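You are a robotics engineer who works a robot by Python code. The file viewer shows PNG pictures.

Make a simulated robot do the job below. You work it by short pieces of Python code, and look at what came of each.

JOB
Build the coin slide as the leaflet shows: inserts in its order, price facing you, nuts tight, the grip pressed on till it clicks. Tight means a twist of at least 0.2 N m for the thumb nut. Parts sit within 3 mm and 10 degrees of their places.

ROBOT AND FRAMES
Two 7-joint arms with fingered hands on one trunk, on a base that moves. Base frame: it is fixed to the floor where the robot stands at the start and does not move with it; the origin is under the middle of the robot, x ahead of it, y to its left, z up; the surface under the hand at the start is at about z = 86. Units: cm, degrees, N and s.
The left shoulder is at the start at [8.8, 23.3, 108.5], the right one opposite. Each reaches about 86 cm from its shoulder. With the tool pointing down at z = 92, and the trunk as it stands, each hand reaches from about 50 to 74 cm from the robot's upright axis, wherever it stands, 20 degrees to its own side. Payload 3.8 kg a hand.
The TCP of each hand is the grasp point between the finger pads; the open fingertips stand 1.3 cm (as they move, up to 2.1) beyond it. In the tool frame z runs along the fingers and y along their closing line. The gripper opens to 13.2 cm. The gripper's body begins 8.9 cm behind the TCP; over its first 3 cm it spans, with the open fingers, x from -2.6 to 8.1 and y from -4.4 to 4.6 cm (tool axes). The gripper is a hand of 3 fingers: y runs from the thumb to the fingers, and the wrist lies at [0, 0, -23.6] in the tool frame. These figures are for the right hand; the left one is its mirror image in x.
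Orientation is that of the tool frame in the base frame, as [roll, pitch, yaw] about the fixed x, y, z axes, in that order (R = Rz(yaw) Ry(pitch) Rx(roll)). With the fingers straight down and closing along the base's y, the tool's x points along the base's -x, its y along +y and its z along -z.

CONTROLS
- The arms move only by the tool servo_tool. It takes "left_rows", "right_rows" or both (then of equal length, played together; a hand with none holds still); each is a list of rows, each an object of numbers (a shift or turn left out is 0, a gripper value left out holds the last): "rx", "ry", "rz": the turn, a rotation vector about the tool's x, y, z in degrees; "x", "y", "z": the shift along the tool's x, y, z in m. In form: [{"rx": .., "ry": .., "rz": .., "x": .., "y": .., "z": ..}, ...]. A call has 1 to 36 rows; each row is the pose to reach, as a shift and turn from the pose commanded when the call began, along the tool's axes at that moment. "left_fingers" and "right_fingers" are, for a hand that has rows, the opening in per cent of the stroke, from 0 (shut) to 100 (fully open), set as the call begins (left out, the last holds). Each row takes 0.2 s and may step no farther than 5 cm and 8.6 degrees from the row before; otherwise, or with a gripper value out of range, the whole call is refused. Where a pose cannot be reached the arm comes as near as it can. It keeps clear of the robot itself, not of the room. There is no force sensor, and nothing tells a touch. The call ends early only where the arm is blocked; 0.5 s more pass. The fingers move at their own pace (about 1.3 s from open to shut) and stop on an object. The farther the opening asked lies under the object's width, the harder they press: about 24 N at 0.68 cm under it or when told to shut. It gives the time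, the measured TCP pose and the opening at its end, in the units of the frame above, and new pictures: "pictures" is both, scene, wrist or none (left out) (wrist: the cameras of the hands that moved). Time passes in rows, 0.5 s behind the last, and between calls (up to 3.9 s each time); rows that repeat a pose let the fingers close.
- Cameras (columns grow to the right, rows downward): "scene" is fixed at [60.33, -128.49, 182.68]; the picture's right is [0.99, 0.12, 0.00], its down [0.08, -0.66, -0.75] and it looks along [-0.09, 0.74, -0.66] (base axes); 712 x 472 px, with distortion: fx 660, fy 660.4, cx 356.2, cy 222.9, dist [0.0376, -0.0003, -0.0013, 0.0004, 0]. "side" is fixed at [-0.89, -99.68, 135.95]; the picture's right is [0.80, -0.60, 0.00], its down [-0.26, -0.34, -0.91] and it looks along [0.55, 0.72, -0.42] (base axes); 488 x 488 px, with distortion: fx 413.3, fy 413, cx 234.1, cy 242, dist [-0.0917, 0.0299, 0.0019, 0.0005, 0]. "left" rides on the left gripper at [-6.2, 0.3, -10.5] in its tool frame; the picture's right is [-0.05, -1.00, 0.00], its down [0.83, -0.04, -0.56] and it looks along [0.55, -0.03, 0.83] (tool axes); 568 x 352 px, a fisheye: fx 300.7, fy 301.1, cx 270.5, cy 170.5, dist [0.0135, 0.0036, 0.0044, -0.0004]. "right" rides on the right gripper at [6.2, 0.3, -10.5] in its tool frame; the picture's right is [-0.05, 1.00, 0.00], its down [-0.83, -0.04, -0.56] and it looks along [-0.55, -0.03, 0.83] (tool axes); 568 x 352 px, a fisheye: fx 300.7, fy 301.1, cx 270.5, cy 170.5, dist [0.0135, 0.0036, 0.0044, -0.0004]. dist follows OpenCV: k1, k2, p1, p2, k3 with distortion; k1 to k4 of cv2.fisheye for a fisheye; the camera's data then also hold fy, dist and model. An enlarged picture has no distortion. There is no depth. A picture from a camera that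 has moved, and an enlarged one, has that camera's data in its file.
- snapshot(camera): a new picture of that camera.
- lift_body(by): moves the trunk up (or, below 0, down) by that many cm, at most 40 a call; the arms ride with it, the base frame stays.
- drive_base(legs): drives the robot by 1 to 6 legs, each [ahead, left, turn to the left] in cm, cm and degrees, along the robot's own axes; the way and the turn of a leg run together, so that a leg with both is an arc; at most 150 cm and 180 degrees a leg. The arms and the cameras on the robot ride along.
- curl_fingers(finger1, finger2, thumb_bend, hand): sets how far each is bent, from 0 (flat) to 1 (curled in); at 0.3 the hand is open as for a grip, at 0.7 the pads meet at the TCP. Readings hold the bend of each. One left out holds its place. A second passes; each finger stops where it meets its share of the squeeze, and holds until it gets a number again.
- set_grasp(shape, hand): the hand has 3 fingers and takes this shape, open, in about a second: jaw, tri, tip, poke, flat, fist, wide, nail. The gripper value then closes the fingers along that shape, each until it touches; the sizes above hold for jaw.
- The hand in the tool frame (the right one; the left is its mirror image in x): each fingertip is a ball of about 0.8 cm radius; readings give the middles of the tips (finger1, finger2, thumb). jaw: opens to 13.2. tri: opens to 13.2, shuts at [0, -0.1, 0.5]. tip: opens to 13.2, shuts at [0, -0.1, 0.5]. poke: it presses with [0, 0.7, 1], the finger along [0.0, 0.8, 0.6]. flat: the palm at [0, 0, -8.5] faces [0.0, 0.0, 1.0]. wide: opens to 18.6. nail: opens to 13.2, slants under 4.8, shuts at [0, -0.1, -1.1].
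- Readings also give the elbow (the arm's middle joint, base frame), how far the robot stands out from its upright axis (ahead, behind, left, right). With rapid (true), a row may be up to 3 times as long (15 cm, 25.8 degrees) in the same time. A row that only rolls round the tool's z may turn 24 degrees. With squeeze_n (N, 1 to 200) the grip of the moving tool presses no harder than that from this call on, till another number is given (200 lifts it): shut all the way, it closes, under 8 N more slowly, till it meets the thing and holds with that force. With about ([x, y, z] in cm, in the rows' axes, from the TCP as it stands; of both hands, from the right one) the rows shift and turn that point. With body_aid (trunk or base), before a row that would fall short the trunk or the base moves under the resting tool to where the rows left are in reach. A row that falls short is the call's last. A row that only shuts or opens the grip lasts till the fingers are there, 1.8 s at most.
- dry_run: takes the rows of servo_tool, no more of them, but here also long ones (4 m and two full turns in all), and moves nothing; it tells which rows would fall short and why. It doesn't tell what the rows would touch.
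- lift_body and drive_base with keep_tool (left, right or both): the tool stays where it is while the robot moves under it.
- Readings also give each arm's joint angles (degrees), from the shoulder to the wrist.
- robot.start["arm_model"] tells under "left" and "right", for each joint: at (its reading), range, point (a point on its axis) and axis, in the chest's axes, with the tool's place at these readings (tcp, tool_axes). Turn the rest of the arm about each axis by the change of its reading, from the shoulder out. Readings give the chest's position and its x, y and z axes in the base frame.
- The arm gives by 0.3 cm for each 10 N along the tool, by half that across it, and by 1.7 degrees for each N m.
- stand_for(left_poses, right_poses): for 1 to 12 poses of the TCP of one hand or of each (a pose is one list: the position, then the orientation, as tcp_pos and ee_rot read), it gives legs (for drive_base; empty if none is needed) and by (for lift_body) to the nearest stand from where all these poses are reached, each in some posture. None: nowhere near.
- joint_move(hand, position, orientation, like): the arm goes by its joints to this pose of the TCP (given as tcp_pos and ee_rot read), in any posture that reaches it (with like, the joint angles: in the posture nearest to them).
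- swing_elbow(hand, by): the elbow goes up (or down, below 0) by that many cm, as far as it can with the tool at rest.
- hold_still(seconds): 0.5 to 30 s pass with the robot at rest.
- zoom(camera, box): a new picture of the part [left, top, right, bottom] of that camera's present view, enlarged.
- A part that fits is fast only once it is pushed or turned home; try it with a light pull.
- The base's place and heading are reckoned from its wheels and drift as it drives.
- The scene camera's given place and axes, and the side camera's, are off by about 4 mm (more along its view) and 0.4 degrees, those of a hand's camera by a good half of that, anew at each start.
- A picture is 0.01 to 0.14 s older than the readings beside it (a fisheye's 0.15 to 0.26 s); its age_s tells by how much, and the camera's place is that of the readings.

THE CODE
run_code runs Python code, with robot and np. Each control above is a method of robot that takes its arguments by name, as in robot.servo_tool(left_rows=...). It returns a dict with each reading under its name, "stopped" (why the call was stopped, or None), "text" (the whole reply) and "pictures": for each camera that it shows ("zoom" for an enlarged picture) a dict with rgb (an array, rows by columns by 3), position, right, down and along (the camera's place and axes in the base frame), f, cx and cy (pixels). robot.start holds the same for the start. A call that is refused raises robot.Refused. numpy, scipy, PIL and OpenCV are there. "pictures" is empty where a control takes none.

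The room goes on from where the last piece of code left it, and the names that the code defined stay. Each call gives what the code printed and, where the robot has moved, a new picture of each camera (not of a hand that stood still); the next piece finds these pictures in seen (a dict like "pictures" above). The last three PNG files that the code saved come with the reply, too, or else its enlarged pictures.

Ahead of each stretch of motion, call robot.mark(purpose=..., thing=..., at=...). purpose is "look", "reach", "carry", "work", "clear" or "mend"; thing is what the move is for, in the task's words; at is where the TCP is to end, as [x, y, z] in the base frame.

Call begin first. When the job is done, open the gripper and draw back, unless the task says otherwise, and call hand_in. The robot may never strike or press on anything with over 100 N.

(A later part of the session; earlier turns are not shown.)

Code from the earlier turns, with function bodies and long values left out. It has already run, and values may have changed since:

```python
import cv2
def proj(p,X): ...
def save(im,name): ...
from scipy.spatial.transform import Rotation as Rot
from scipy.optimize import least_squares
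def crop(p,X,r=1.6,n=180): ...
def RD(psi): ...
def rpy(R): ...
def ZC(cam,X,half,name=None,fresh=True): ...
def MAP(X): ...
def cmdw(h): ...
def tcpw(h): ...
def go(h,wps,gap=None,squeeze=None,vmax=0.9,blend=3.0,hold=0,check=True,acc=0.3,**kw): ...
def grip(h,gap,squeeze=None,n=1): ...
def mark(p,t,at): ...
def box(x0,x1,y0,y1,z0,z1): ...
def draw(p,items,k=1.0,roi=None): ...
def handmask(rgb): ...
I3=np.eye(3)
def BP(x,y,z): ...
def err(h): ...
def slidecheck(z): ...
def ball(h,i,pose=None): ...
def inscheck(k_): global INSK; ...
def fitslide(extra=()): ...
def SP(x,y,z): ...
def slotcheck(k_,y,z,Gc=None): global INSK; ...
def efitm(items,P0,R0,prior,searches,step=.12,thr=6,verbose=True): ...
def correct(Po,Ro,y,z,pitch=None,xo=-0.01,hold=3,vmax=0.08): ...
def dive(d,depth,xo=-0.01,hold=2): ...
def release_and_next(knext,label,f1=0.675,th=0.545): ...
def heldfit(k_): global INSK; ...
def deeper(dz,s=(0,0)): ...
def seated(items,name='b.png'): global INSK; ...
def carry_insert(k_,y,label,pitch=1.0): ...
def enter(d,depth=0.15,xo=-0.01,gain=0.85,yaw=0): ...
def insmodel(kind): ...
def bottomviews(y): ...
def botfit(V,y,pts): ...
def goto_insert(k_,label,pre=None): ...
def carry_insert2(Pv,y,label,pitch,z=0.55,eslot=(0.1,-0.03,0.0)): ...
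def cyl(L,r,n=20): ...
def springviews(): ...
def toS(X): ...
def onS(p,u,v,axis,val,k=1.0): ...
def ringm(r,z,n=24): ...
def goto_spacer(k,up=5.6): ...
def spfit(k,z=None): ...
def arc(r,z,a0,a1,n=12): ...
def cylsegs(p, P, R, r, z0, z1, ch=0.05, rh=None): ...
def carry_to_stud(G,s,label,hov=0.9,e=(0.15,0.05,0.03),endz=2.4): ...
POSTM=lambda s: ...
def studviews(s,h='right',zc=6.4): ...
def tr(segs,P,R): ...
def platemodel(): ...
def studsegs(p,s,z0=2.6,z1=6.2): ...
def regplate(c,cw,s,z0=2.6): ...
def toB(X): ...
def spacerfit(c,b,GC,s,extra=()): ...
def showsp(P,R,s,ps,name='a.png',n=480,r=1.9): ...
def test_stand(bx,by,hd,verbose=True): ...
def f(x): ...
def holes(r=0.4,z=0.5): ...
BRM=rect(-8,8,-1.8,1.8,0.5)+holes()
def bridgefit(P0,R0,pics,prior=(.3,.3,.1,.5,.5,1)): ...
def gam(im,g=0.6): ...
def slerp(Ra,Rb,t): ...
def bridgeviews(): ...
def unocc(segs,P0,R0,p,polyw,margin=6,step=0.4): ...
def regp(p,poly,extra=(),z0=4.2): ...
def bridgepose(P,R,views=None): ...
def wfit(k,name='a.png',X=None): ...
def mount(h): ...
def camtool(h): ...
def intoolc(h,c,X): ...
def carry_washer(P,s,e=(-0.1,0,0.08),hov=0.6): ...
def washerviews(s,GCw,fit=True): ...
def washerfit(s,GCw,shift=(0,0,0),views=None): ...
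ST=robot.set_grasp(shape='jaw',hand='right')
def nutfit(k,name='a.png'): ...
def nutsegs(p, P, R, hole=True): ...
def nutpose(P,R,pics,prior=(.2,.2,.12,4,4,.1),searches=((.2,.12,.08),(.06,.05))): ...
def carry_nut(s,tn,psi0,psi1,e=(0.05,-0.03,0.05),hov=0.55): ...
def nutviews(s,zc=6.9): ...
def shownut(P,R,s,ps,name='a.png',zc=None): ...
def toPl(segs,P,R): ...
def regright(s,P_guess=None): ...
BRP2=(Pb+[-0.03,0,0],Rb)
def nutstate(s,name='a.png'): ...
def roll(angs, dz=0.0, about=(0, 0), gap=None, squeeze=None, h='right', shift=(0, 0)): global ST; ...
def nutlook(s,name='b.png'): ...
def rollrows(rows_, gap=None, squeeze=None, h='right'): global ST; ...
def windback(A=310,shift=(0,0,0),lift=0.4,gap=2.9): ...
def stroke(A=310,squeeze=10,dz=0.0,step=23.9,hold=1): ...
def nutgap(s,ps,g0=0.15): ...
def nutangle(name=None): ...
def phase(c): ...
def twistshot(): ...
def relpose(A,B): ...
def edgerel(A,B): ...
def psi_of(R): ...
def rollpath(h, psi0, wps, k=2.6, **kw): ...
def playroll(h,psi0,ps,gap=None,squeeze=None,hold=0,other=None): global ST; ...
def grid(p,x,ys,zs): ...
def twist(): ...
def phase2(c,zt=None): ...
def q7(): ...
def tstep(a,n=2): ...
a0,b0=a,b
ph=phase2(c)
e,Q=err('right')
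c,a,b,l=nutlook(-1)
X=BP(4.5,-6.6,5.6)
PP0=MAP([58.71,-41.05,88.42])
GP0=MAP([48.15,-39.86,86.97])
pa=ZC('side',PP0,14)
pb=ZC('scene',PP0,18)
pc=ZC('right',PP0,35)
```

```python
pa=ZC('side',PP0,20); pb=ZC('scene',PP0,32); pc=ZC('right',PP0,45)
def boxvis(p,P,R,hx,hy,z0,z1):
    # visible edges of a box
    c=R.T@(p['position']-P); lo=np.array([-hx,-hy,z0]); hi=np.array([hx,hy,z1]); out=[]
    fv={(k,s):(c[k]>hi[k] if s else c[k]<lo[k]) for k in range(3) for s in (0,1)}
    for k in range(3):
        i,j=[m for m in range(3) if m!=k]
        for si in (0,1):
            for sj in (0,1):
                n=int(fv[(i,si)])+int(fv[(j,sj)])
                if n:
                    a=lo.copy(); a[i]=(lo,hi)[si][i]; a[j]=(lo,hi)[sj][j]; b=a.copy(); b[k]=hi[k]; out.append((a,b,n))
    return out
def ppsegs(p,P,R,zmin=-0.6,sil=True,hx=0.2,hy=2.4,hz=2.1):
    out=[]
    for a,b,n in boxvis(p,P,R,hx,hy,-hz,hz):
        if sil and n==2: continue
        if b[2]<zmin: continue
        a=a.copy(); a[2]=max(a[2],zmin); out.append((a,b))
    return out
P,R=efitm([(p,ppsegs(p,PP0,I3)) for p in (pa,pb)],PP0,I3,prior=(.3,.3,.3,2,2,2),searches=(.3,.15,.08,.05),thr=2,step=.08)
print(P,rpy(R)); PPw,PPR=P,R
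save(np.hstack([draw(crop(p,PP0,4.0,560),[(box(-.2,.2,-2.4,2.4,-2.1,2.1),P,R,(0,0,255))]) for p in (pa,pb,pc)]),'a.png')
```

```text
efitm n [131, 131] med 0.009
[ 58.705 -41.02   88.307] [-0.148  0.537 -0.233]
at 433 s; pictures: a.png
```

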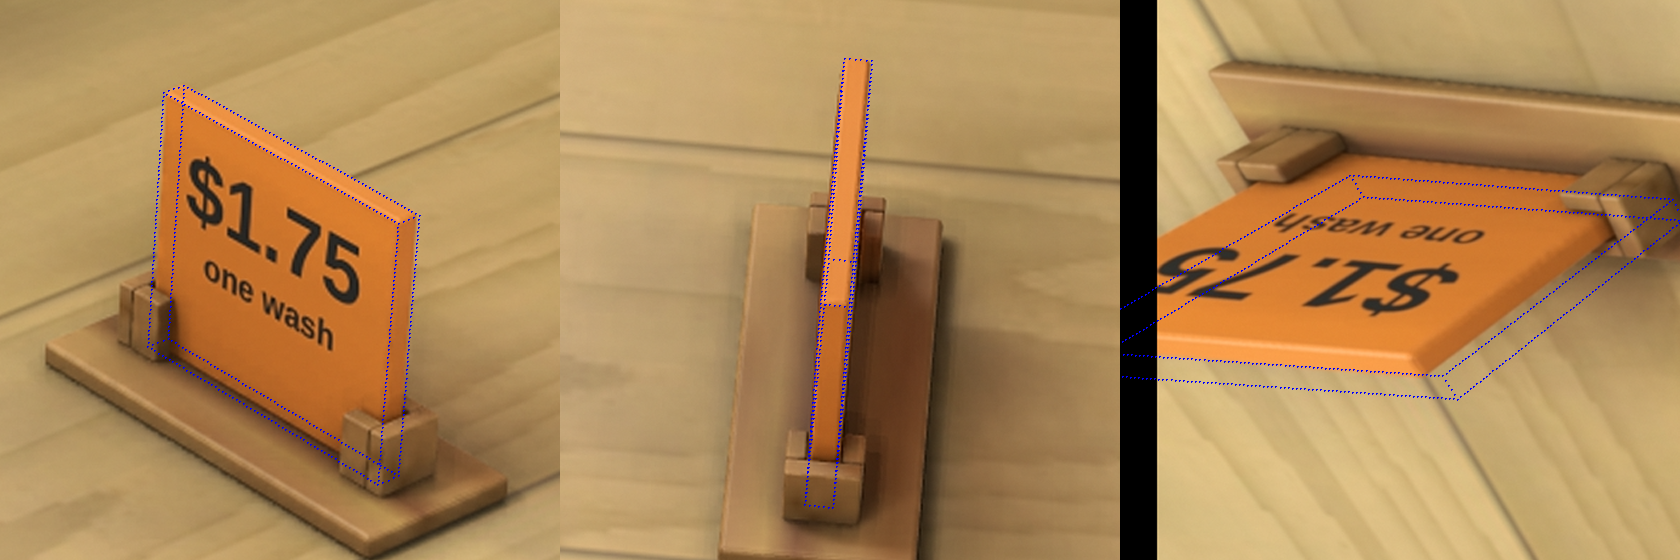

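```python
Pc,Rc=cmdw('right'); print(Pc,psi_of(Rc))
mark('clear','right thumb nut',Pc+[0,0,3.6])
rollrows([(0,(0,0,0))],gap=3.3)
e,Q=err('right'); print('after release',rpy(Q),q7())
psi0=psi_of(cmdw('right')[1]); 
tgt=np.array([PPw[0],PPw[1],93.0])
mark('reach','price plate',[PPw[0],PPw[1],89.9])
go('right',[(Pc+[0,0,4.2],Rc,0.5),(np.array([PPw[0]-0.5,PPw[1]+2,96.5]),RD(88)),(tgt,RD(90),0.4)],blend=2.0)
```

```text
[ 52.059 -21.639  92.846] 7.399999999994278
t 434.6 right tcp [ 52.15 -21.56  93.03] err [0.09 0.08 0.18] [-0.1  0.1  0.4] gap 3.31 tips [[1.16, 2.54, 0.63], [-1.27, 2.4, 0.6], [-0.05, -2.67, 0.42]] q [125, 68, -81, 122, -74, 85, 168]
after release [-0.112  0.086  0.386] 167.7
t 438.5 right tcp [ 58.71 -41.04  93.37] err [ 0.01 -0.02  0.37] [-0.1 -0.3  0.3] gap 3.24 tips [[1.13, 2.36, 0.56], [-1.27, 2.4, 0.6], [-0.05, -2.67, 0.42]] q [113, 94, -76, 112, -75, 90, 49]
at 438 s; pictures: scene, right, side
```

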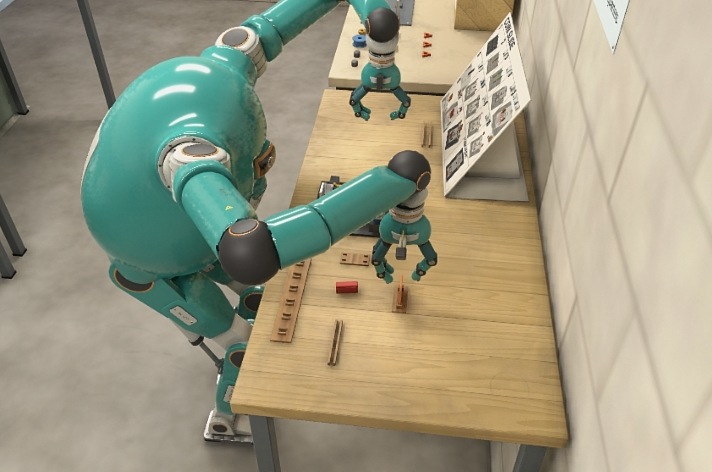

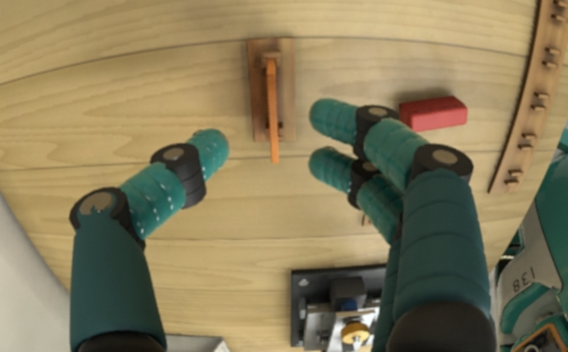

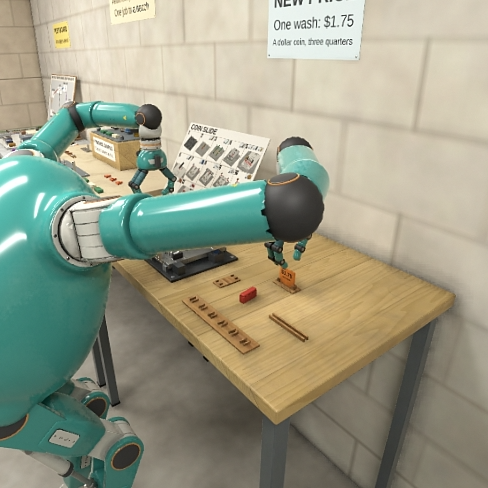

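```python
pc=ZC('right',PPw+[0,0,0.5],75)
P,R=efitm([(pc,ppsegs(pc,PPw,PPR))],PPw,PPR,prior=(.3,.3,.3,1,1,1),searches=(.3,.15,.08,.05),thr=2,step=.08)
print(P,rpy(R),'in tool',intoolc('right',pc,P))
Pt,Rt=tcpw('right'); print('by reading',Rt.T@(PPw-Pt))
XU=BP(4.47,0,5.1)
ul=ZC('left',XU,40); us=ZC('side',XU,16)
save(np.hstack([cv2.resize(draw(pc,[(box(-.2,.2,-2.4,2.4,-2.1,2.1),P,R,(0,0,255))]),(600,600)),cv2.resize(ul['rgb'],(600,600)),cv2.resize(us['rgb'],(600,600))]),'a.png')
print(BRP2, BRM[:30])
```

```text
efitm n [106] med 0.013
[ 58.699 -40.897  88.218] [-0.17   0.039 -4.174] in tool [0.009 0.059 5.033]
by reading [-0.025  0.032  5.063]
(array([ 52.189, -15.014,  90.54 ]), array([[ 0.001, -1.   ,  0.   ],
       [ 1.   ,  0.001,  0.   ],
       [-0.   ,  0.   ,  1.   ]])) [([-8, -1.8, 0.5], [8, -1.8, 0.5]), ([8, -1.8, 0.5], [8, 1.8, 0.5]), ([8, 1.8, 0.5], [-8, 1.8, 0.5]), ([-8, 1.8, 0.5], [-8, -1.8, 0.5]), (array([-6.2,  0. ,  0.5]), array([-6.23 ,  0.153,  0.5  ])), (array([-6.23 ,  0.153,  0.5  ]), array([-6.317,  0.283,  0.5  ])), (array([-6.317,  0.283,  0.5  ]), array([-6.447,  0.37 ,  0.5  ])), (array([-6.447,  0.37 ,  0.5  ]), array([-6.6,  0.4,  0.5])), (array([-6.6,  0.4,  0.5]), array([-6.753,  0.37 ,  0.5  ])), (array([-6.753,  0.37 ,  0.5  ]), array([-6.883,  0.283,  0.5  ])), (array([-6.883,  0.283,  0.5  ]), array([-6.97 ,  0.153,  0.5  ])), (array([-6.97 ,  0.153,  0.5  ]), array([-7. ,  0. ,  0.5])), (array([-7. ,  0. ,  0.5]), array([-6.97 , -0.153,  0.5  ])), (array([-6.97 , -0.153,  0.5  ]), array([-6.883, -0.283,  0.5  ])), (array([-6.883, -0.283,  0.5  ]), array([-6.753, -0.37 ,  0.5  ])), (array([-6.753, -0.37 ,  0.5  ]), array([-6.6, -0.4,  0.5])), (array([-6.6, -0.4,  0.5]), array([-6.447, -0.37 ,  0.5  ])), (array([-6.447, -0.37 ,  0.5  ]),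 array([-6.317, -0.283,  0.5  ])), (array([-6.317, -0.283,  0.5  ]), array([-6.23 , -0.153,  0.5  ])), (array([-6.23 , -0.153,  0.5  ]), array([-6.2, -0. ,  0.5])), (array([7. , 0. , 0.5]), array([6.97 , 0.153, 0.5  ])), (array([6.97 , 0.153, 0.5  ]), array([6.883, 0.283, 0.5  ])), (array([6.883, 0.283, 0.5  ]), array([6.753, 0.37 , 0.5  ])), (array([6.753, 0.37 , 0.5  ]), array([6.6, 0.4, 0.5])), (array([6.6, 0.4, 0.5]), array([6.447, 0.37 , 0.5  ])), (array([6.447, 0.37 , 0.5  ]), array([6.317, 0.283, 0.5  ])), (array([6.317, 0.283, 0.5  ]), array([6.23 , 0.153, 0.5  ])), (array([6.23 , 0.153, 0.5  ]), array([6.2, 0. , 0.5])), (array([6.2, 0. , 0.5]), array([ 6.23 , -0.153,  0.5  ])), (array([ 6.23 , -0.153,  0.5  ]), array([ 6.317, -0.283,  0.5  ]))]
at 438 s; pictures: a.png
```

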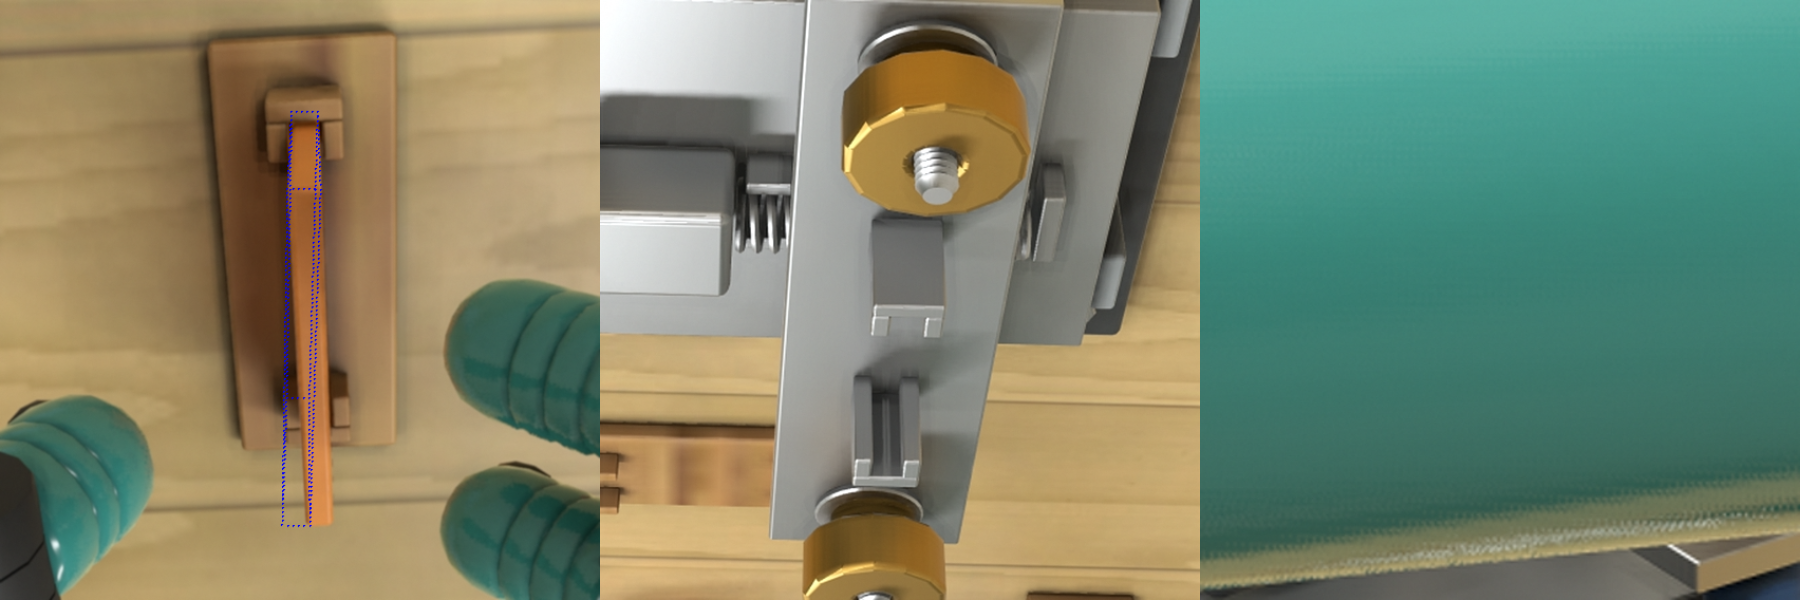

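```python
best=None
for dx in (-0.2,-0.1,0,0.1):
    P0=PPw+[dx,0.1,-0.08]
    P,R=efitm([(pc,ppsegs(pc,P0,PPR))],P0,PPR,prior=(.2,.2,.2,.5,.5,.5),searches=(.12,.08,.05),thr=2,step=.08)
    print(dx,P,rpy(R),'in tool',intoolc('right',pc,P))
    if dx==-0.1: Pk,Rk=P,R
def Usegs(yi=2.0,ym=2.45,yo=2.75,w=0.65,s=0.28,h=1.4):
    out=[]
    for sg in (1,-1):
        pts=[(-w,yi),(-s,yi),(-s,ym),(s,ym),(s,yi),(w,yi),(w,yo),(-w,yo)]
        for i in range(8):
            a=pts[i];b=pts[(i+1)%8]; out.append(([a[0],sg*a[1],h],[b[0],sg*b[1],h]))
        for x,y in (pts[0],pts[5],pts[6],pts[7]): out.append(([x,sg*y,0],[x,sg*y,h]))
    return out
UB=BRP2[0]+[0,0,0.5]
u2=ZC('left',UB+[0,0,0.9],26)
save(np.hstack([cv2.resize(draw(pc,[(box(-.2,.2,-2.4,2.4,-2.1,2.1),Pk,Rk,(0,0,255))]),(800,800)),draw(u2,[(Usegs(),UB,I3,(255,0,0)),(BRM[:4],*BRP2,(0,0,255))],k=800/u2['rgb'].shape[0])]),'a.png'); print(u2['rgb'].shape)
```

```text
efitm n [131] med 0.003
-0.2 [ 58.515 -40.902  88.234] [-0.155  0.373 -0.194] in tool [0.012 0.242 5.015]
efitm n [131] med 0.003
-0.1 [ 58.516 -40.9    88.232] [-0.155  0.361 -0.195] in tool [0.01  0.241 5.018]
efitm n [112] med 0.012
0 [ 58.622 -40.916  88.271] [-0.155  0.657  0.123] in tool [0.027 0.135 4.98 ]
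efitm n [69] med 0.015
0.1 [ 58.86  -40.873  88.178] [-0.163  0.382 -0.66 ] in tool [-0.015 -0.103  5.073]
(568, 568, 3)
at 438 s; pictures: a.png
```

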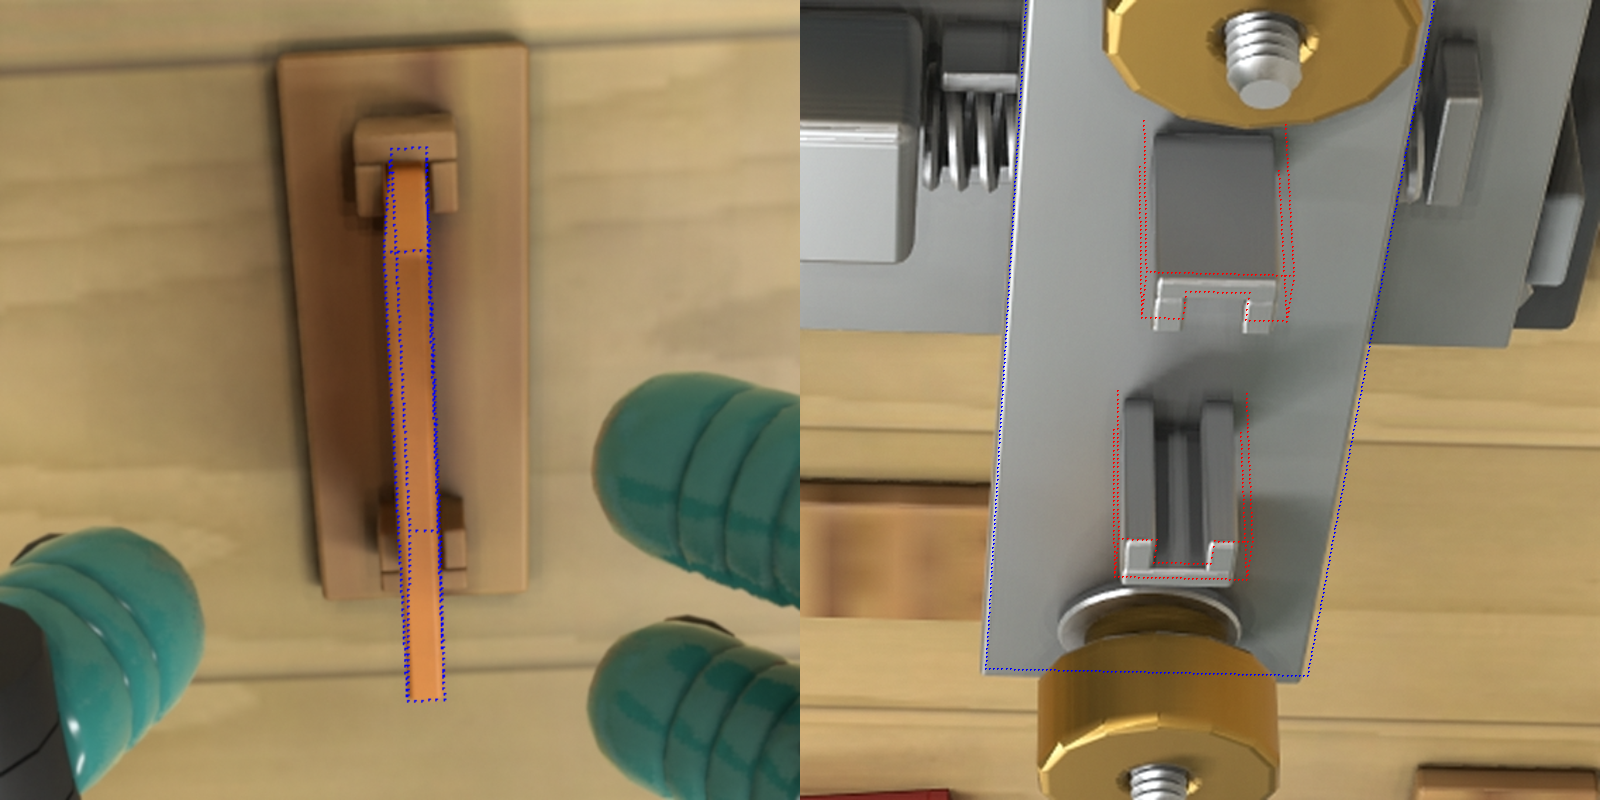

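```python
Pc,Rc=cmdw('right')
go('right',[(Pc+[-0.27,0.0,-1.0],RD(90-0.4)),(Pc+[-0.27,0.0,-3.33],RD(90-0.4),0.25)],gap=1.8,vmax=0.3,blend=0.5)
pc=ZC('right',PPw+[0,0,0.8],95)
P0=PPw+[-0.1,0.05,0]
P,R=efitm([(pc,ppsegs(pc,P0,PPR))],P0,PPR,prior=(.2,.2,.2,.5,.5,.5),searches=(.18,.12,.08,.05),thr=2,step=.08)
print(P,rpy(R),'in tool',intoolc('right',pc,P))
pb=ZC('scene',PPw+[0,0,1.5],25); pa=ZC('side',PPw+[0,0,1.5],18)
save(np.hstack([cv2.resize(draw(pc,[(box(-.2,.2,-2.4,2.4,-2.1,2.1),P,R,(0,0,255))]),(560,560))]+[crop(p,PPw+[0,0,1.5],3,560)['rgb'] for p in(pb,pa)]),'a.png')
```

```text
t 439.7 right tcp [ 58.59 -40.94  89.89] err [0.16 0.08 0.22] [-0.  -0.2  0.2] gap 1.82 tips [[1.27, 1.78, 0.59], [-1.17, 1.69, 0.54], [-0.09, -1.84, 0.41]] q [109, 94, -77, 114, -78, 85, 50]
efitm n [131] med 0.004
[ 58.645 -41.183  88.127] [-0.164  0.383 -0.294] in tool [ 0.15  -0.055  1.674]
at 440 s; pictures: scene, right, side, a.png
```

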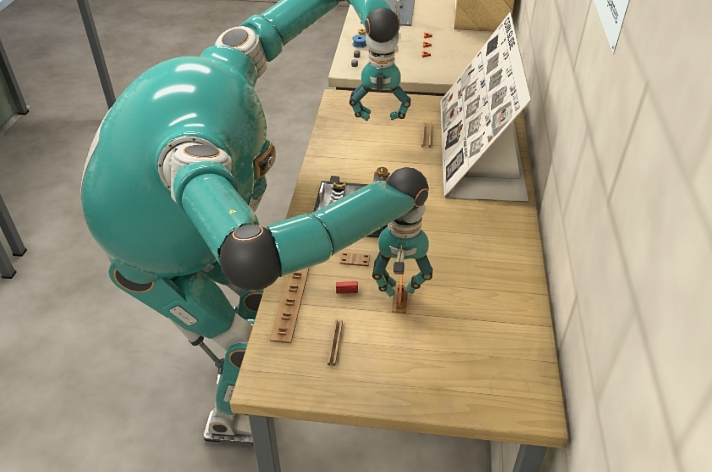

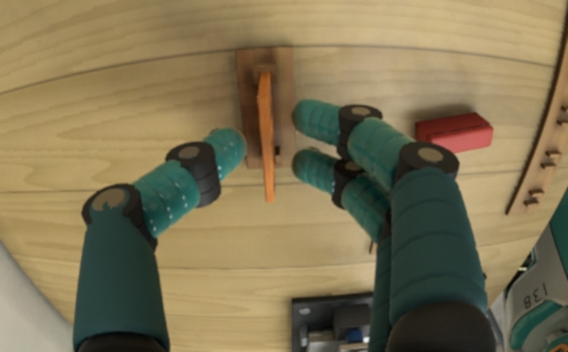

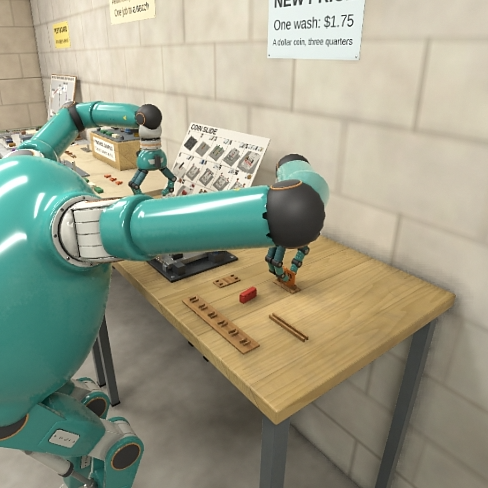

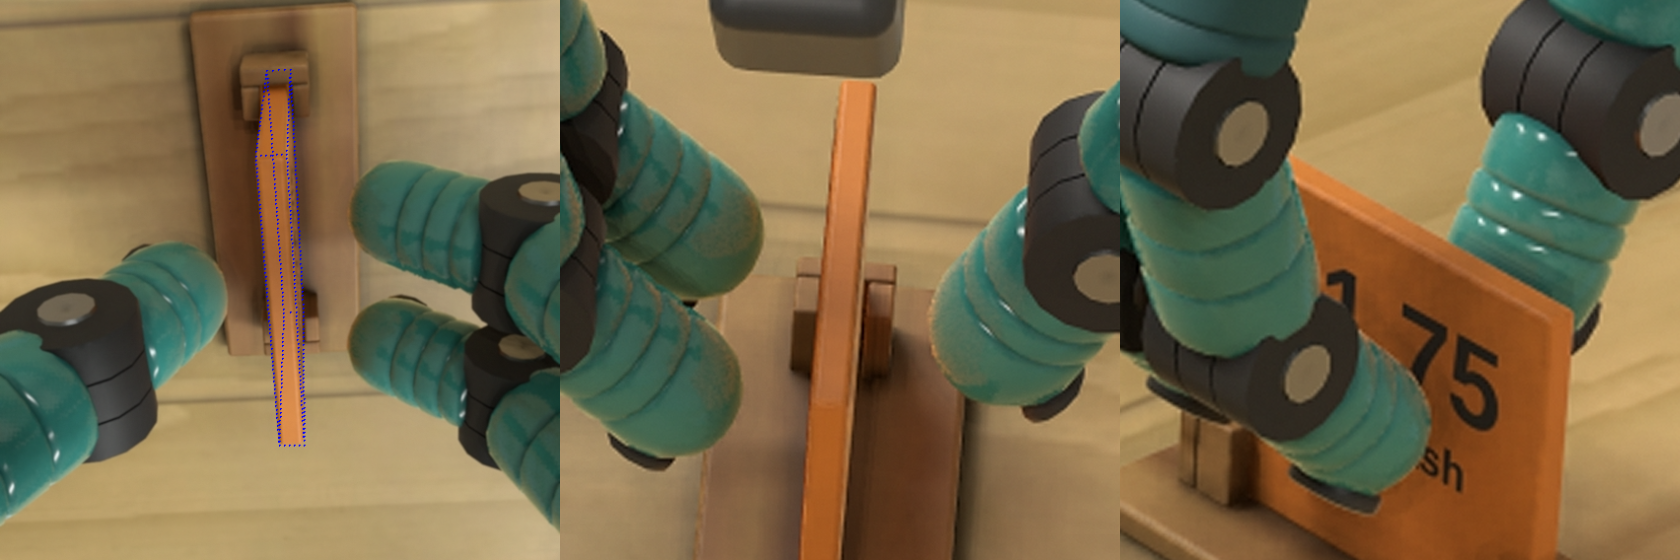

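```python
grip('right',0,squeeze=10)
pc=ZC('right',PPw+[0,0,0.8],95)
P0=P; 
P,R=efitm([(pc,ppsegs(pc,P0,PPR))],P0,PPR,prior=(.2,.2,.2,1,2,1),searches=(.18,.12,.08,.05),thr=2,step=.08)
print(P,rpy(R),'in tool',intoolc('right',pc,P))
pb=ZC('scene',PPw+[0,0,0.5],32); pa=ZC('side',PPw+[0,0,0.5],20)
P2,R2=efitm([(p,ppsegs(p,PPw,PPR)) for p in (pa,pb)],PPw,PPR,prior=(.3,.3,.3,2,2,2),searches=(.15,.08,.05),thr=2,step=.08); print(P2,rpy(R2))
save(np.hstack([cv2.resize(draw(pc,[(box(-.2,.2,-2.4,2.4,-2.1,2.1),P,R,(0,0,255))]),(560,560))]+[draw(crop(p,PPw+[0,0,0.5],4,560),[(box(-.2,.2,-2.4,2.4,-2.1,2.1),P2,R2,(0,0,255))]) for p in(pb,pa)]),'a.png')
```

```text
t 441.2 right tcp [ 58.57 -40.94  89.91] err [0.14 0.08 0.24] [-0.1 -0.2  0.2] gap 0.04 tips [[1.18, 0.79, 0.56], [-1.22, 0.72, 0.54], [0.09, -0.92, 0.43]] q [109, 94, -77, 114, -78, 85, 50]
efitm n [120] med 0.011
[ 58.674 -40.975  88.213] [-0.205  0.265 -0.702] in tool [-0.079 -0.103  1.598]
efitm n [74, 131] med 0.006
[ 58.778 -40.988  88.353] [-0.504  0.884 -0.111]
at 441 s; pictures: scene, right, side, a.png
```

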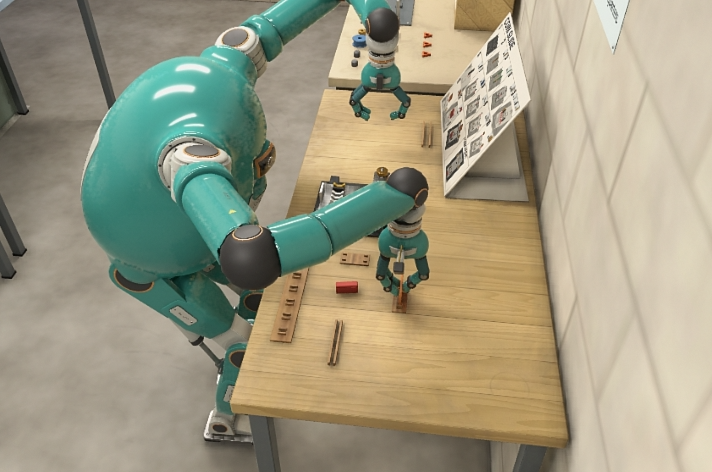

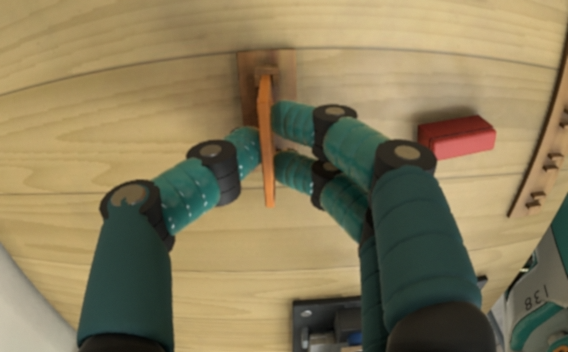

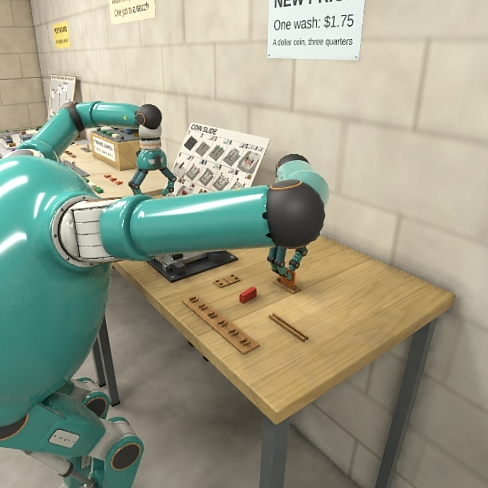

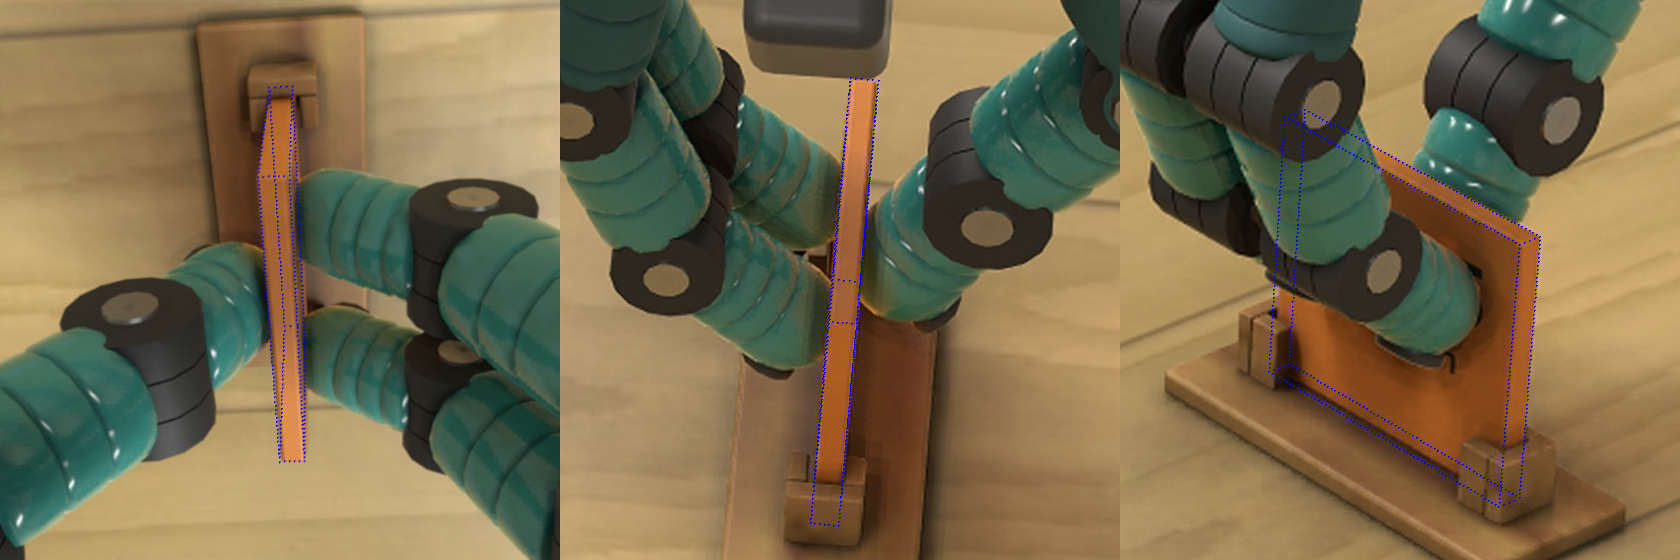

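```python
Pc,Rc=cmdw('right')
UB=BRP2[0]+[0,0,0.5]
tg=np.array([UB[0]-0.2,UB[1]+0.0,96.55])
mark('carry','price plate',[UB[0],UB[1],UB[2]+3.7])
go('right',[(Pc+[0.03,0,1.8],Rc,0.17),(Pc+[0,0.5,8.5],Rc,0.7),(tg+[0,-1,1.9],RD(90),0.8),(tg,RD(90),0.25)],blend=1.2)
Pt,Rt=tcpw('right')
Pp=Pt+Rt@[0,-0.08,1.6]
pc=ZC('right',Pp+[0,0,-0.5],110); ul=ZC('left',Pp+[0,0,-1],55); pa=ZC('side',Pp+[0,0,-1],20); pb=ZC('scene',Pp+[0,0,-1],30)
save(np.hstack([cv2.resize(p['rgb'],(600,600)) for p in (pc,ul)]+[crop(pa,Pp+[0,0,-1],4,600)['rgb']]),'a.png')
```

```text
t 444.7 right tcp [ 52.04 -15.05  96.53] err [ 0.06 -0.04 -0.02] [-0.3 -0.3  0.2] gap 0.0 tips [[1.18, 0.79, 0.56], [-1.22, 0.72, 0.54], [0.09, -0.92, 0.43]] q [128, 56, -75, 114, -70, 91, 91]
at 445 s; pictures: scene, right, side, a.png
```

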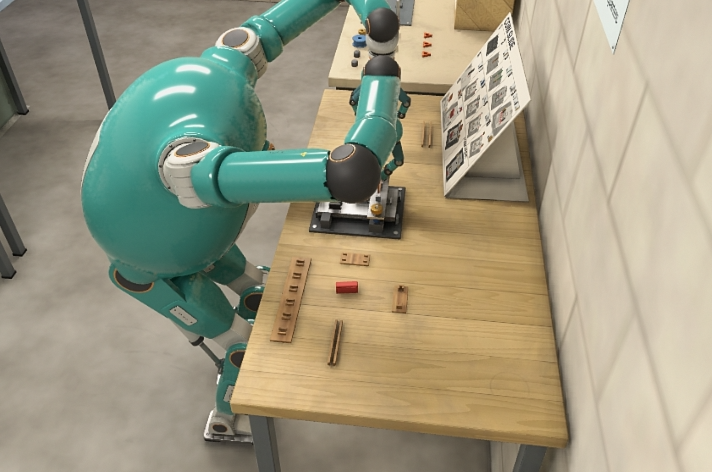

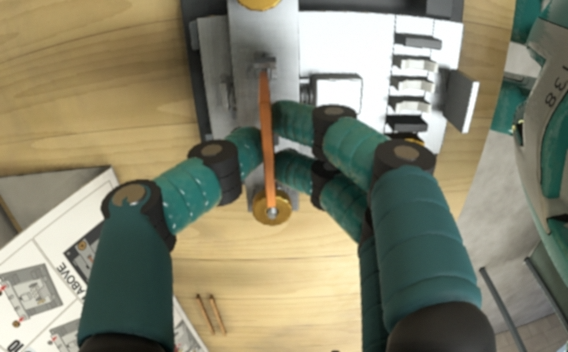

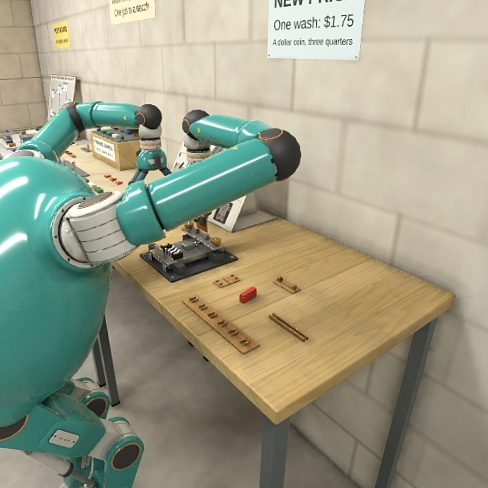

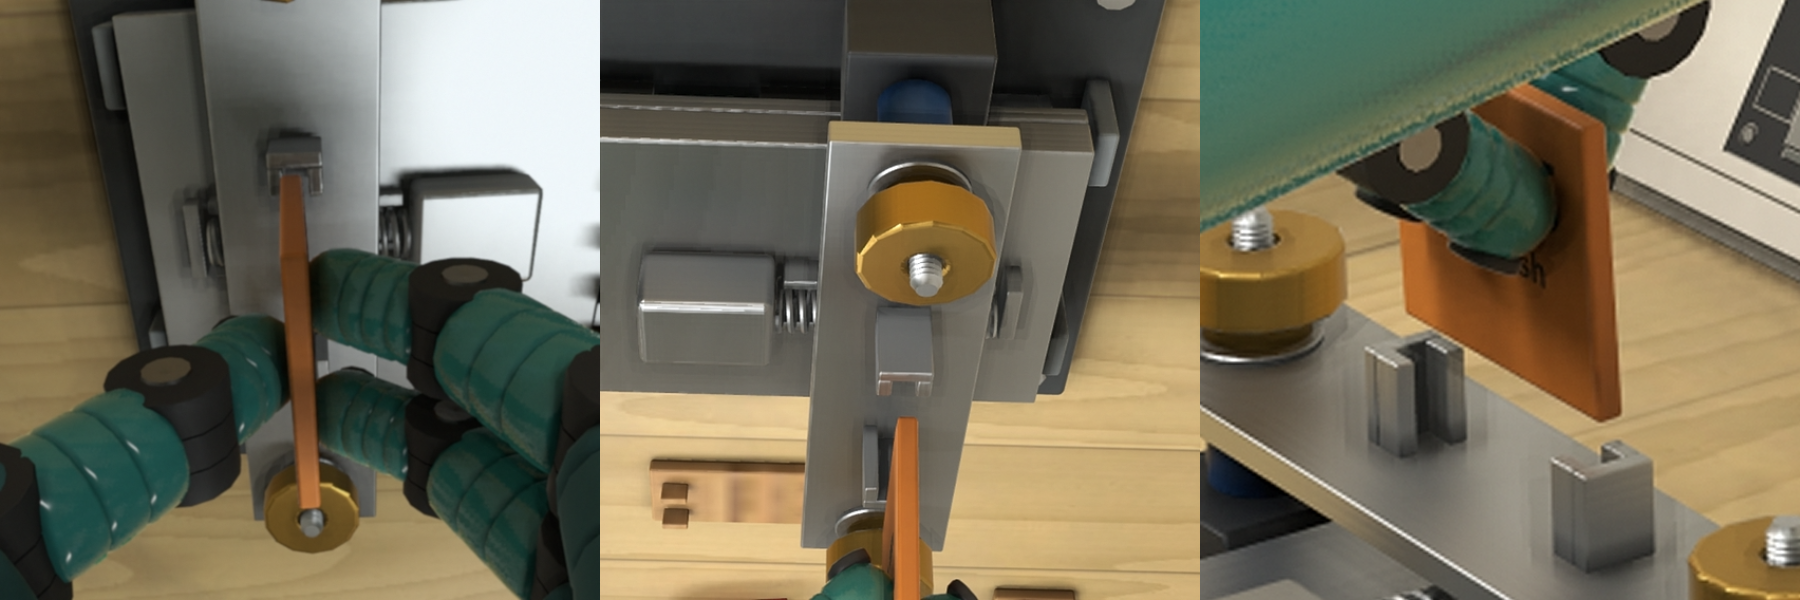

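```python
def Uvis(p,P,yi=2.0,ym=2.47,yo=2.72,w=0.52,s=0.27,h=1.4,sides=(1,-1)):
    out=[]; c=p['position']-P
    for sg in sides:
        pts=[(-w,yi),(-s,yi),(-s,ym),(s,ym),(s,yi),(w,yi),(w,yo),(-w,yo)]
        for i in range(8):
            a=pts[i];b=pts[(i+1)%8]; out.append(([a[0],sg*a[1],h],[b[0],sg*b[1],h]))
        y0,y1=sorted((sg*yi,sg*yo)); m=(y0+y1)/2
        for a,b,n in boxvis(p,P+[0,m,0],I3,w,(y1-y0)/2,0,h):
            if b[2]>a[2] and n==1: out.append((a+[0,m,0.1],b+[0,m,0]))
    return out
def ppcorners(P,R): return np.array([P+R@[x,y,z] for x in(-.2,.2) for y in(-2.4,2.4) for z in(-2.1,2.1)])
def pplook(Pp,Rp,show=True):
    X=UB+[0,0,1.6]
    pc=ZC('right',X+[0,-1,0.3],75); ul=ZC('left',X+[0,0,0.3],36); pa=ZC('side',X+[0,0,0.8],17)
    ps=[]
    for p in (pc,ul,pa):
        p=dict(p); sg=unocc(Uvis(p,UB),UB,I3,p,ppcorners(Pp,Rp),margin=4,step=0.12)
        if p['cam']!='side': sg=sg+[(BRP2[1]@np.array([x0,y,0.5])-[0,0,.5],BRP2[1]@np.array([x1,y,0.5])-[0,0,.5]) for y in(-1.8,1.8) for x0,x1 in((-5,-3),(3,5))]
        P,R=efitm([(p,sg)],UB,I3,prior=(.15,.15,.1,.02,.02,.3),searches=(.15,.1,.06,.04),thr=2,step=.04)
        print(p['cam'],(P-UB).round(3),rpy(R).round(2))
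        Q=R.T; p['position']=UB+Q@(p['position']-P)
        for k in('right','down','along'): p[k]=Q@p[k]
        ps.append(p)
    P,R=efitm([(p,ppsegs(p,Pp,Rp,zmin=-2.1)) for p in ps],Pp,Rp,prior=(.3,.3,.3,2,2,2),searches=(.2,.12,.08,.05),thr=2,step=.06)
    P,R=efitm([(p,ppsegs(p,P,R,zmin=-2.1)) for p in ps],P,R,prior=(.3,.3,.3,2,2,2),searches=(.08,.05),thr=2,step=.06)
    print('plate centre',(P-UB).round(3),rpy(R).round(2),'bottom ends',[(P+R@[0,y,-2.1]-UB).round(3) for y in(2.4,-2.4)])
    if show: save(np.hstack([draw(p,[(Uvis(p,UB),UB,I3,(255,0,0)),(ppsegs(p,P,R,zmin=-2.1,sil=False),P,R,(0,0,255))],k=660/p['rgb'].shape[0])[:660,:660] for p in ps]),'a.png')
    return P,R,ps
P,R,ps=pplook(Pt+Rt@[0,-0.12,1.6],I3)
```

```text
efitm n [276] med 0.013
right [-0.018  0.043 -0.059] [0.   0.   0.02]
efitm n [404] med 0.011
left [-0.057  0.01   0.035] [ 0.    0.   -0.31]
efitm n [230] med 0.014
side [-0.015 -0.043 -0.029] [ 0.   -0.    0.03]
efitm n [224, 145, 191] med 0.014
efitm n [237, 152, 202] med 0.01
plate centre [-0.008 -0.064  4.096] [-1.58 -1.91 -0.03] bottom ends [array([0.066, 2.277, 1.932]), array([ 0.058, -2.521,  2.064])]
at 445 s; pictures: a.png
```

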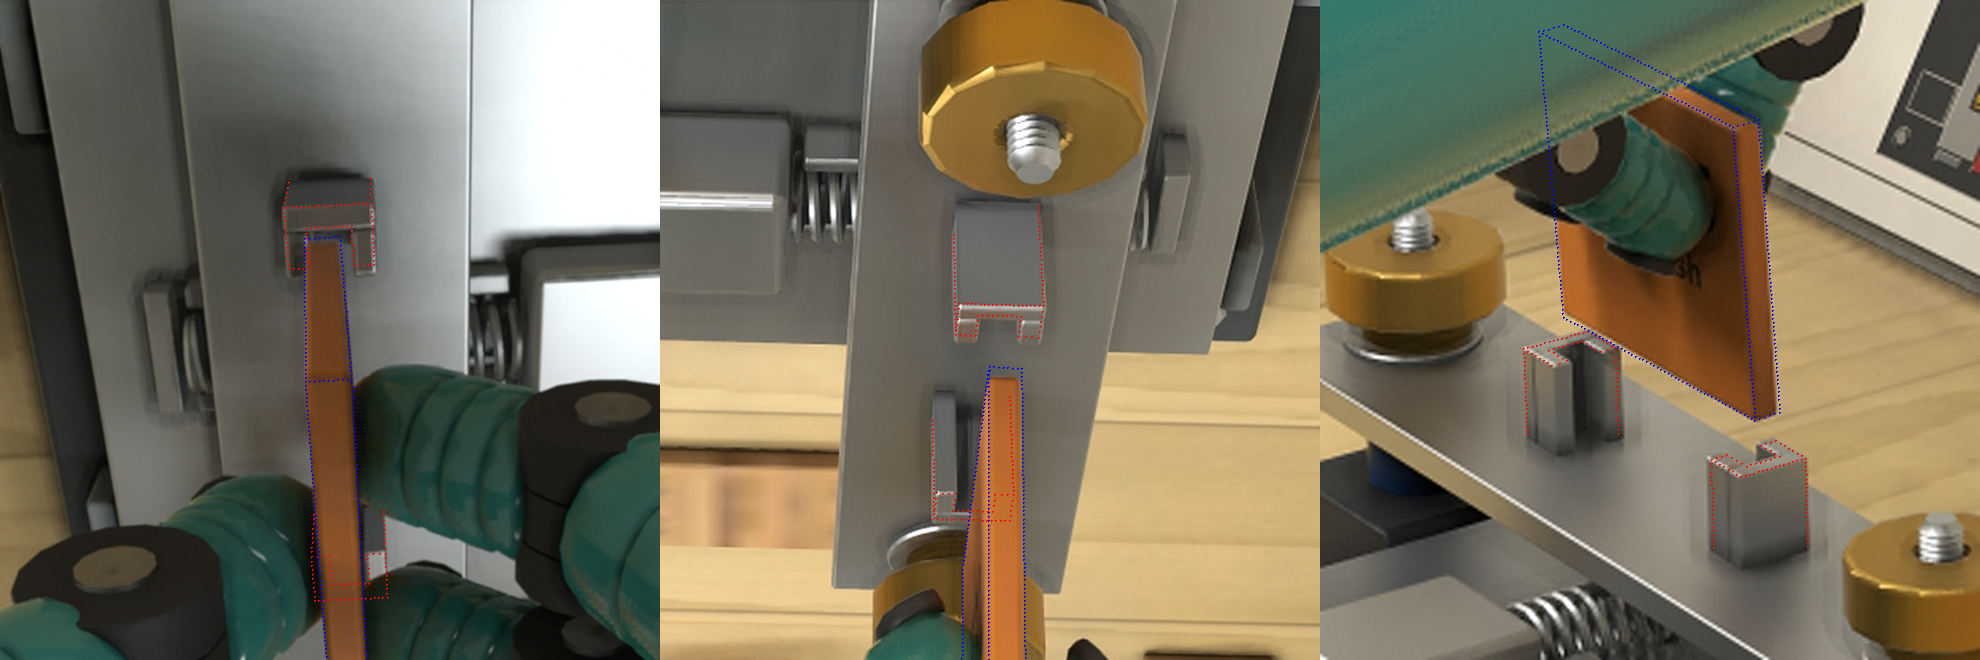

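```python
def gfit(pics,model,x0,sig,searches,step=.05,thr=2,keep=None):
    # model(x,i) -> world segments (N,2,3) for picture i (fixed topology)
    x0=np.array(x0,float); sig=np.array(sig,float); x=x0.copy(); pre=[]
    for i,p in enumerate(pics):
        S=np.array(model(x0,i),float); idx=[];ts=[]
        for k,(a,b) in enumerate(S):
            L=np.linalg.norm(b-a); n=max(1,int((L-0.08)/step))
            for t in (np.arange(n)+.5)/n: idx.append(k); ts.append((0.04+t*(L-0.08))/L)
        idx=np.array(idx); ts=np.array(ts)[:,None]; X=S[idx,0]*(1-ts)+S[idx,1]*ts
        if keep is not None: m=keep(i,idx,X); idx=idx[m]; ts=ts[m]
        f=cv2.GaussianBlur(p['rgb'].astype(np.float32),(0,0),max(1.0,0.015*p['f']/((X.mean(0)-p['position'])@p['along'])))
        pre.append((idx,ts,cv2.Sobel(f,cv2.CV_32F,1,0)/8,cv2.Sobel(f,cv2.CV_32F,0,1)/8,handmask(p['rgb'])))
    def pts(x,i,sel=None,dt=0):
        idx,ts=pre[i][:2]; S=np.array(model(x,i),float); X=S[idx,0]*(1-ts-dt)+S[idx,1]*(ts+dt); return X if sel is None else X[sel]
    for sr in searches:
        data=[]
        for i,p in enumerate(pics):
            gx,gy,hm=pre[i][2:]; X=pts(x,i); uv=proj(p,X); tg=proj(p,pts(x,i,dt=.01))-uv; tg/=np.linalg.norm(tg,axis=1)[:,None]+1e-9; nr=np.stack([-tg[:,1],tg[:,0]],1)
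            sc=p['f']/((X-p['position'])@p['along']); H,W=gx.shape[:2]
            ok=(uv[:,0]>4)&(uv[:,0]<W-5)&(uv[:,1]>4)&(uv[:,1]<H-5); ok[ok]&=~hm[uv[ok,1].astype(int),uv[ok,0].astype(int)]
            if not ok.any(): continue
            o=np.linspace(-1,1,21)[None]*np.maximum(sr*sc[ok],2)[:,None]; U=(uv[ok,0,None]+o*nr[ok,0,None]).astype(np.float32); V=(uv[ok,1,None]+o*nr[ok,1,None]).astype(np.float32)
            g=np.linalg.norm(cv2.remap(gx,U,V,cv2.INTER_LINEAR)*nr[ok,0,None,None]+cv2.remap(gy,U,V,cv2.INTER_LINEAR)*nr[ok,1,None,None],axis=2)*np.maximum(1,sc[ok]/50)[:,None]
            j=(g*(1-0.4*np.linspace(-1,1,21)**2)).argmax(1); ii=np.arange(len(j)); good=(j>0)&(j<20)&(g[ii,j]>thr); jj=np.clip(j,1,19)
            dj=0.5*(g[ii,jj-1]-g[ii,jj+1])/(g[ii,jj-1]-2*g[ii,jj]+g[ii,jj+1]-1e-9); off=o[ii,jj]+np.clip(dj,-1,1)*(o[:,1]-o[:,0])
            sel=np.where(ok)[0][good]; data.append((i,sel,uv[sel]+off[good,None]*nr[sel],nr[sel],sc[sel]))
        res=lambda x:np.concatenate([np.sum((proj(pics[i],pts(x,i,sel))-q)*n,1)/s for i,sel,q,n,s in data])
        w0=np.sqrt(step/0.7)/0.02
        def f(z):
            r=res(x0+z*sig); c_=max(0.03,sr/3); r=np.sign(r)*c_*np.sqrt(np.log1p((r/c_)**2)); return np.concatenate([r*w0,z])
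        sol=least_squares(f,(x-x0)/sig); x=x0+sol.x*sig
    sd=np.sqrt(np.diag(np.linalg.inv(sol.jac.T@sol.jac)))*sig
    print('gfit n',[len(d[1]) for d in data],'med',np.median(np.abs(res(x))).round(3)); return x,sd
def ppjoint(ps,P,R,U0=(1.97,2.47,2.72,.52,.27,1.4),D0=(.19,2.38,2.08),free=1.0):
    tpl=[np.array(ppsegs(p,P,R,zmin=-2.1),float)/[.2,2.4,2.1] for p in ps]
    def model(x,i):
        p=ps[i]; Rp=Rot.from_rotvec(np.radians(x[3:6])).as_matrix()@R
        A=P+x[:3]+(tpl[i]*x[6:9])@Rp.T; B=UB+np.array(Uvis(p,UB,*x[9:15]),float)
        return np.concatenate([A,B])+x[15+3*i:18+3*i]
    def keep(i,idx,X):
        hull=cv2.convexHull(proj(ps[i],ppcorners(P,R)).astype(np.float32)); uv=proj(ps[i],X)
        return np.array([k<len(tpl[i]) or cv2.pointPolygonTest(hull,(float(u),float(v)),True)<-6 for k,(u,v) in zip(idx,uv)])
    x0=[0]*6+list(D0)+list(U0)+[0]*(3*len(ps)); sig=[.2]*3+[1.5]*3+[.02*free,.05*free,.05*free]+[.05*free]*6+[.08]*(3*len(ps))
    x,sd=gfit(ps,model,x0,sig,(.15,.1,.06,.04),keep=keep)
    Pn=P+x[:3]; Rn=Rot.from_rotvec(np.radians(x[3:6])).as_matrix()@R
    print('dims',x[6:9].round(3),'U',x[9:15].round(3),'cams',x[15:].round(2)); print('plate centre',(Pn-UB).round(3),'+-',sd[:3].round(3),rpy(Rn).round(2),'bottom ends',[(Pn+Rn@[0,y,-x[8]]-UB).round(3) for y in(x[7],-x[7])])
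    save(np.hstack([draw(p,[(model(x,i),np.zeros(3),I3,(0,0,255))],k=660/p['rgb'].shape[0])[:660,:660] for i,p in enumerate(ps)]),'a.png')
    return Pn,Rn,x
Pn,Rn,xj=ppjoint(ps,P,R)
```

```text
gfit n [430, 352, 467] med 0.006
dims [0.199 2.352 2.081] U [1.925 2.445 2.725 0.544 0.257 1.406] cams [ 0.    0.    0.01  0.    0.    0.02  0.    0.   -0.01]
plate centre [-0.014 -0.093  4.113] +- [0.007 0.018 0.04 ] [-0.37 -1.83  0.04] bottom ends [array([0.052, 2.246, 2.018]), array([ 0.054, -2.458,  2.048])]
at 445 s; pictures: a.png
```

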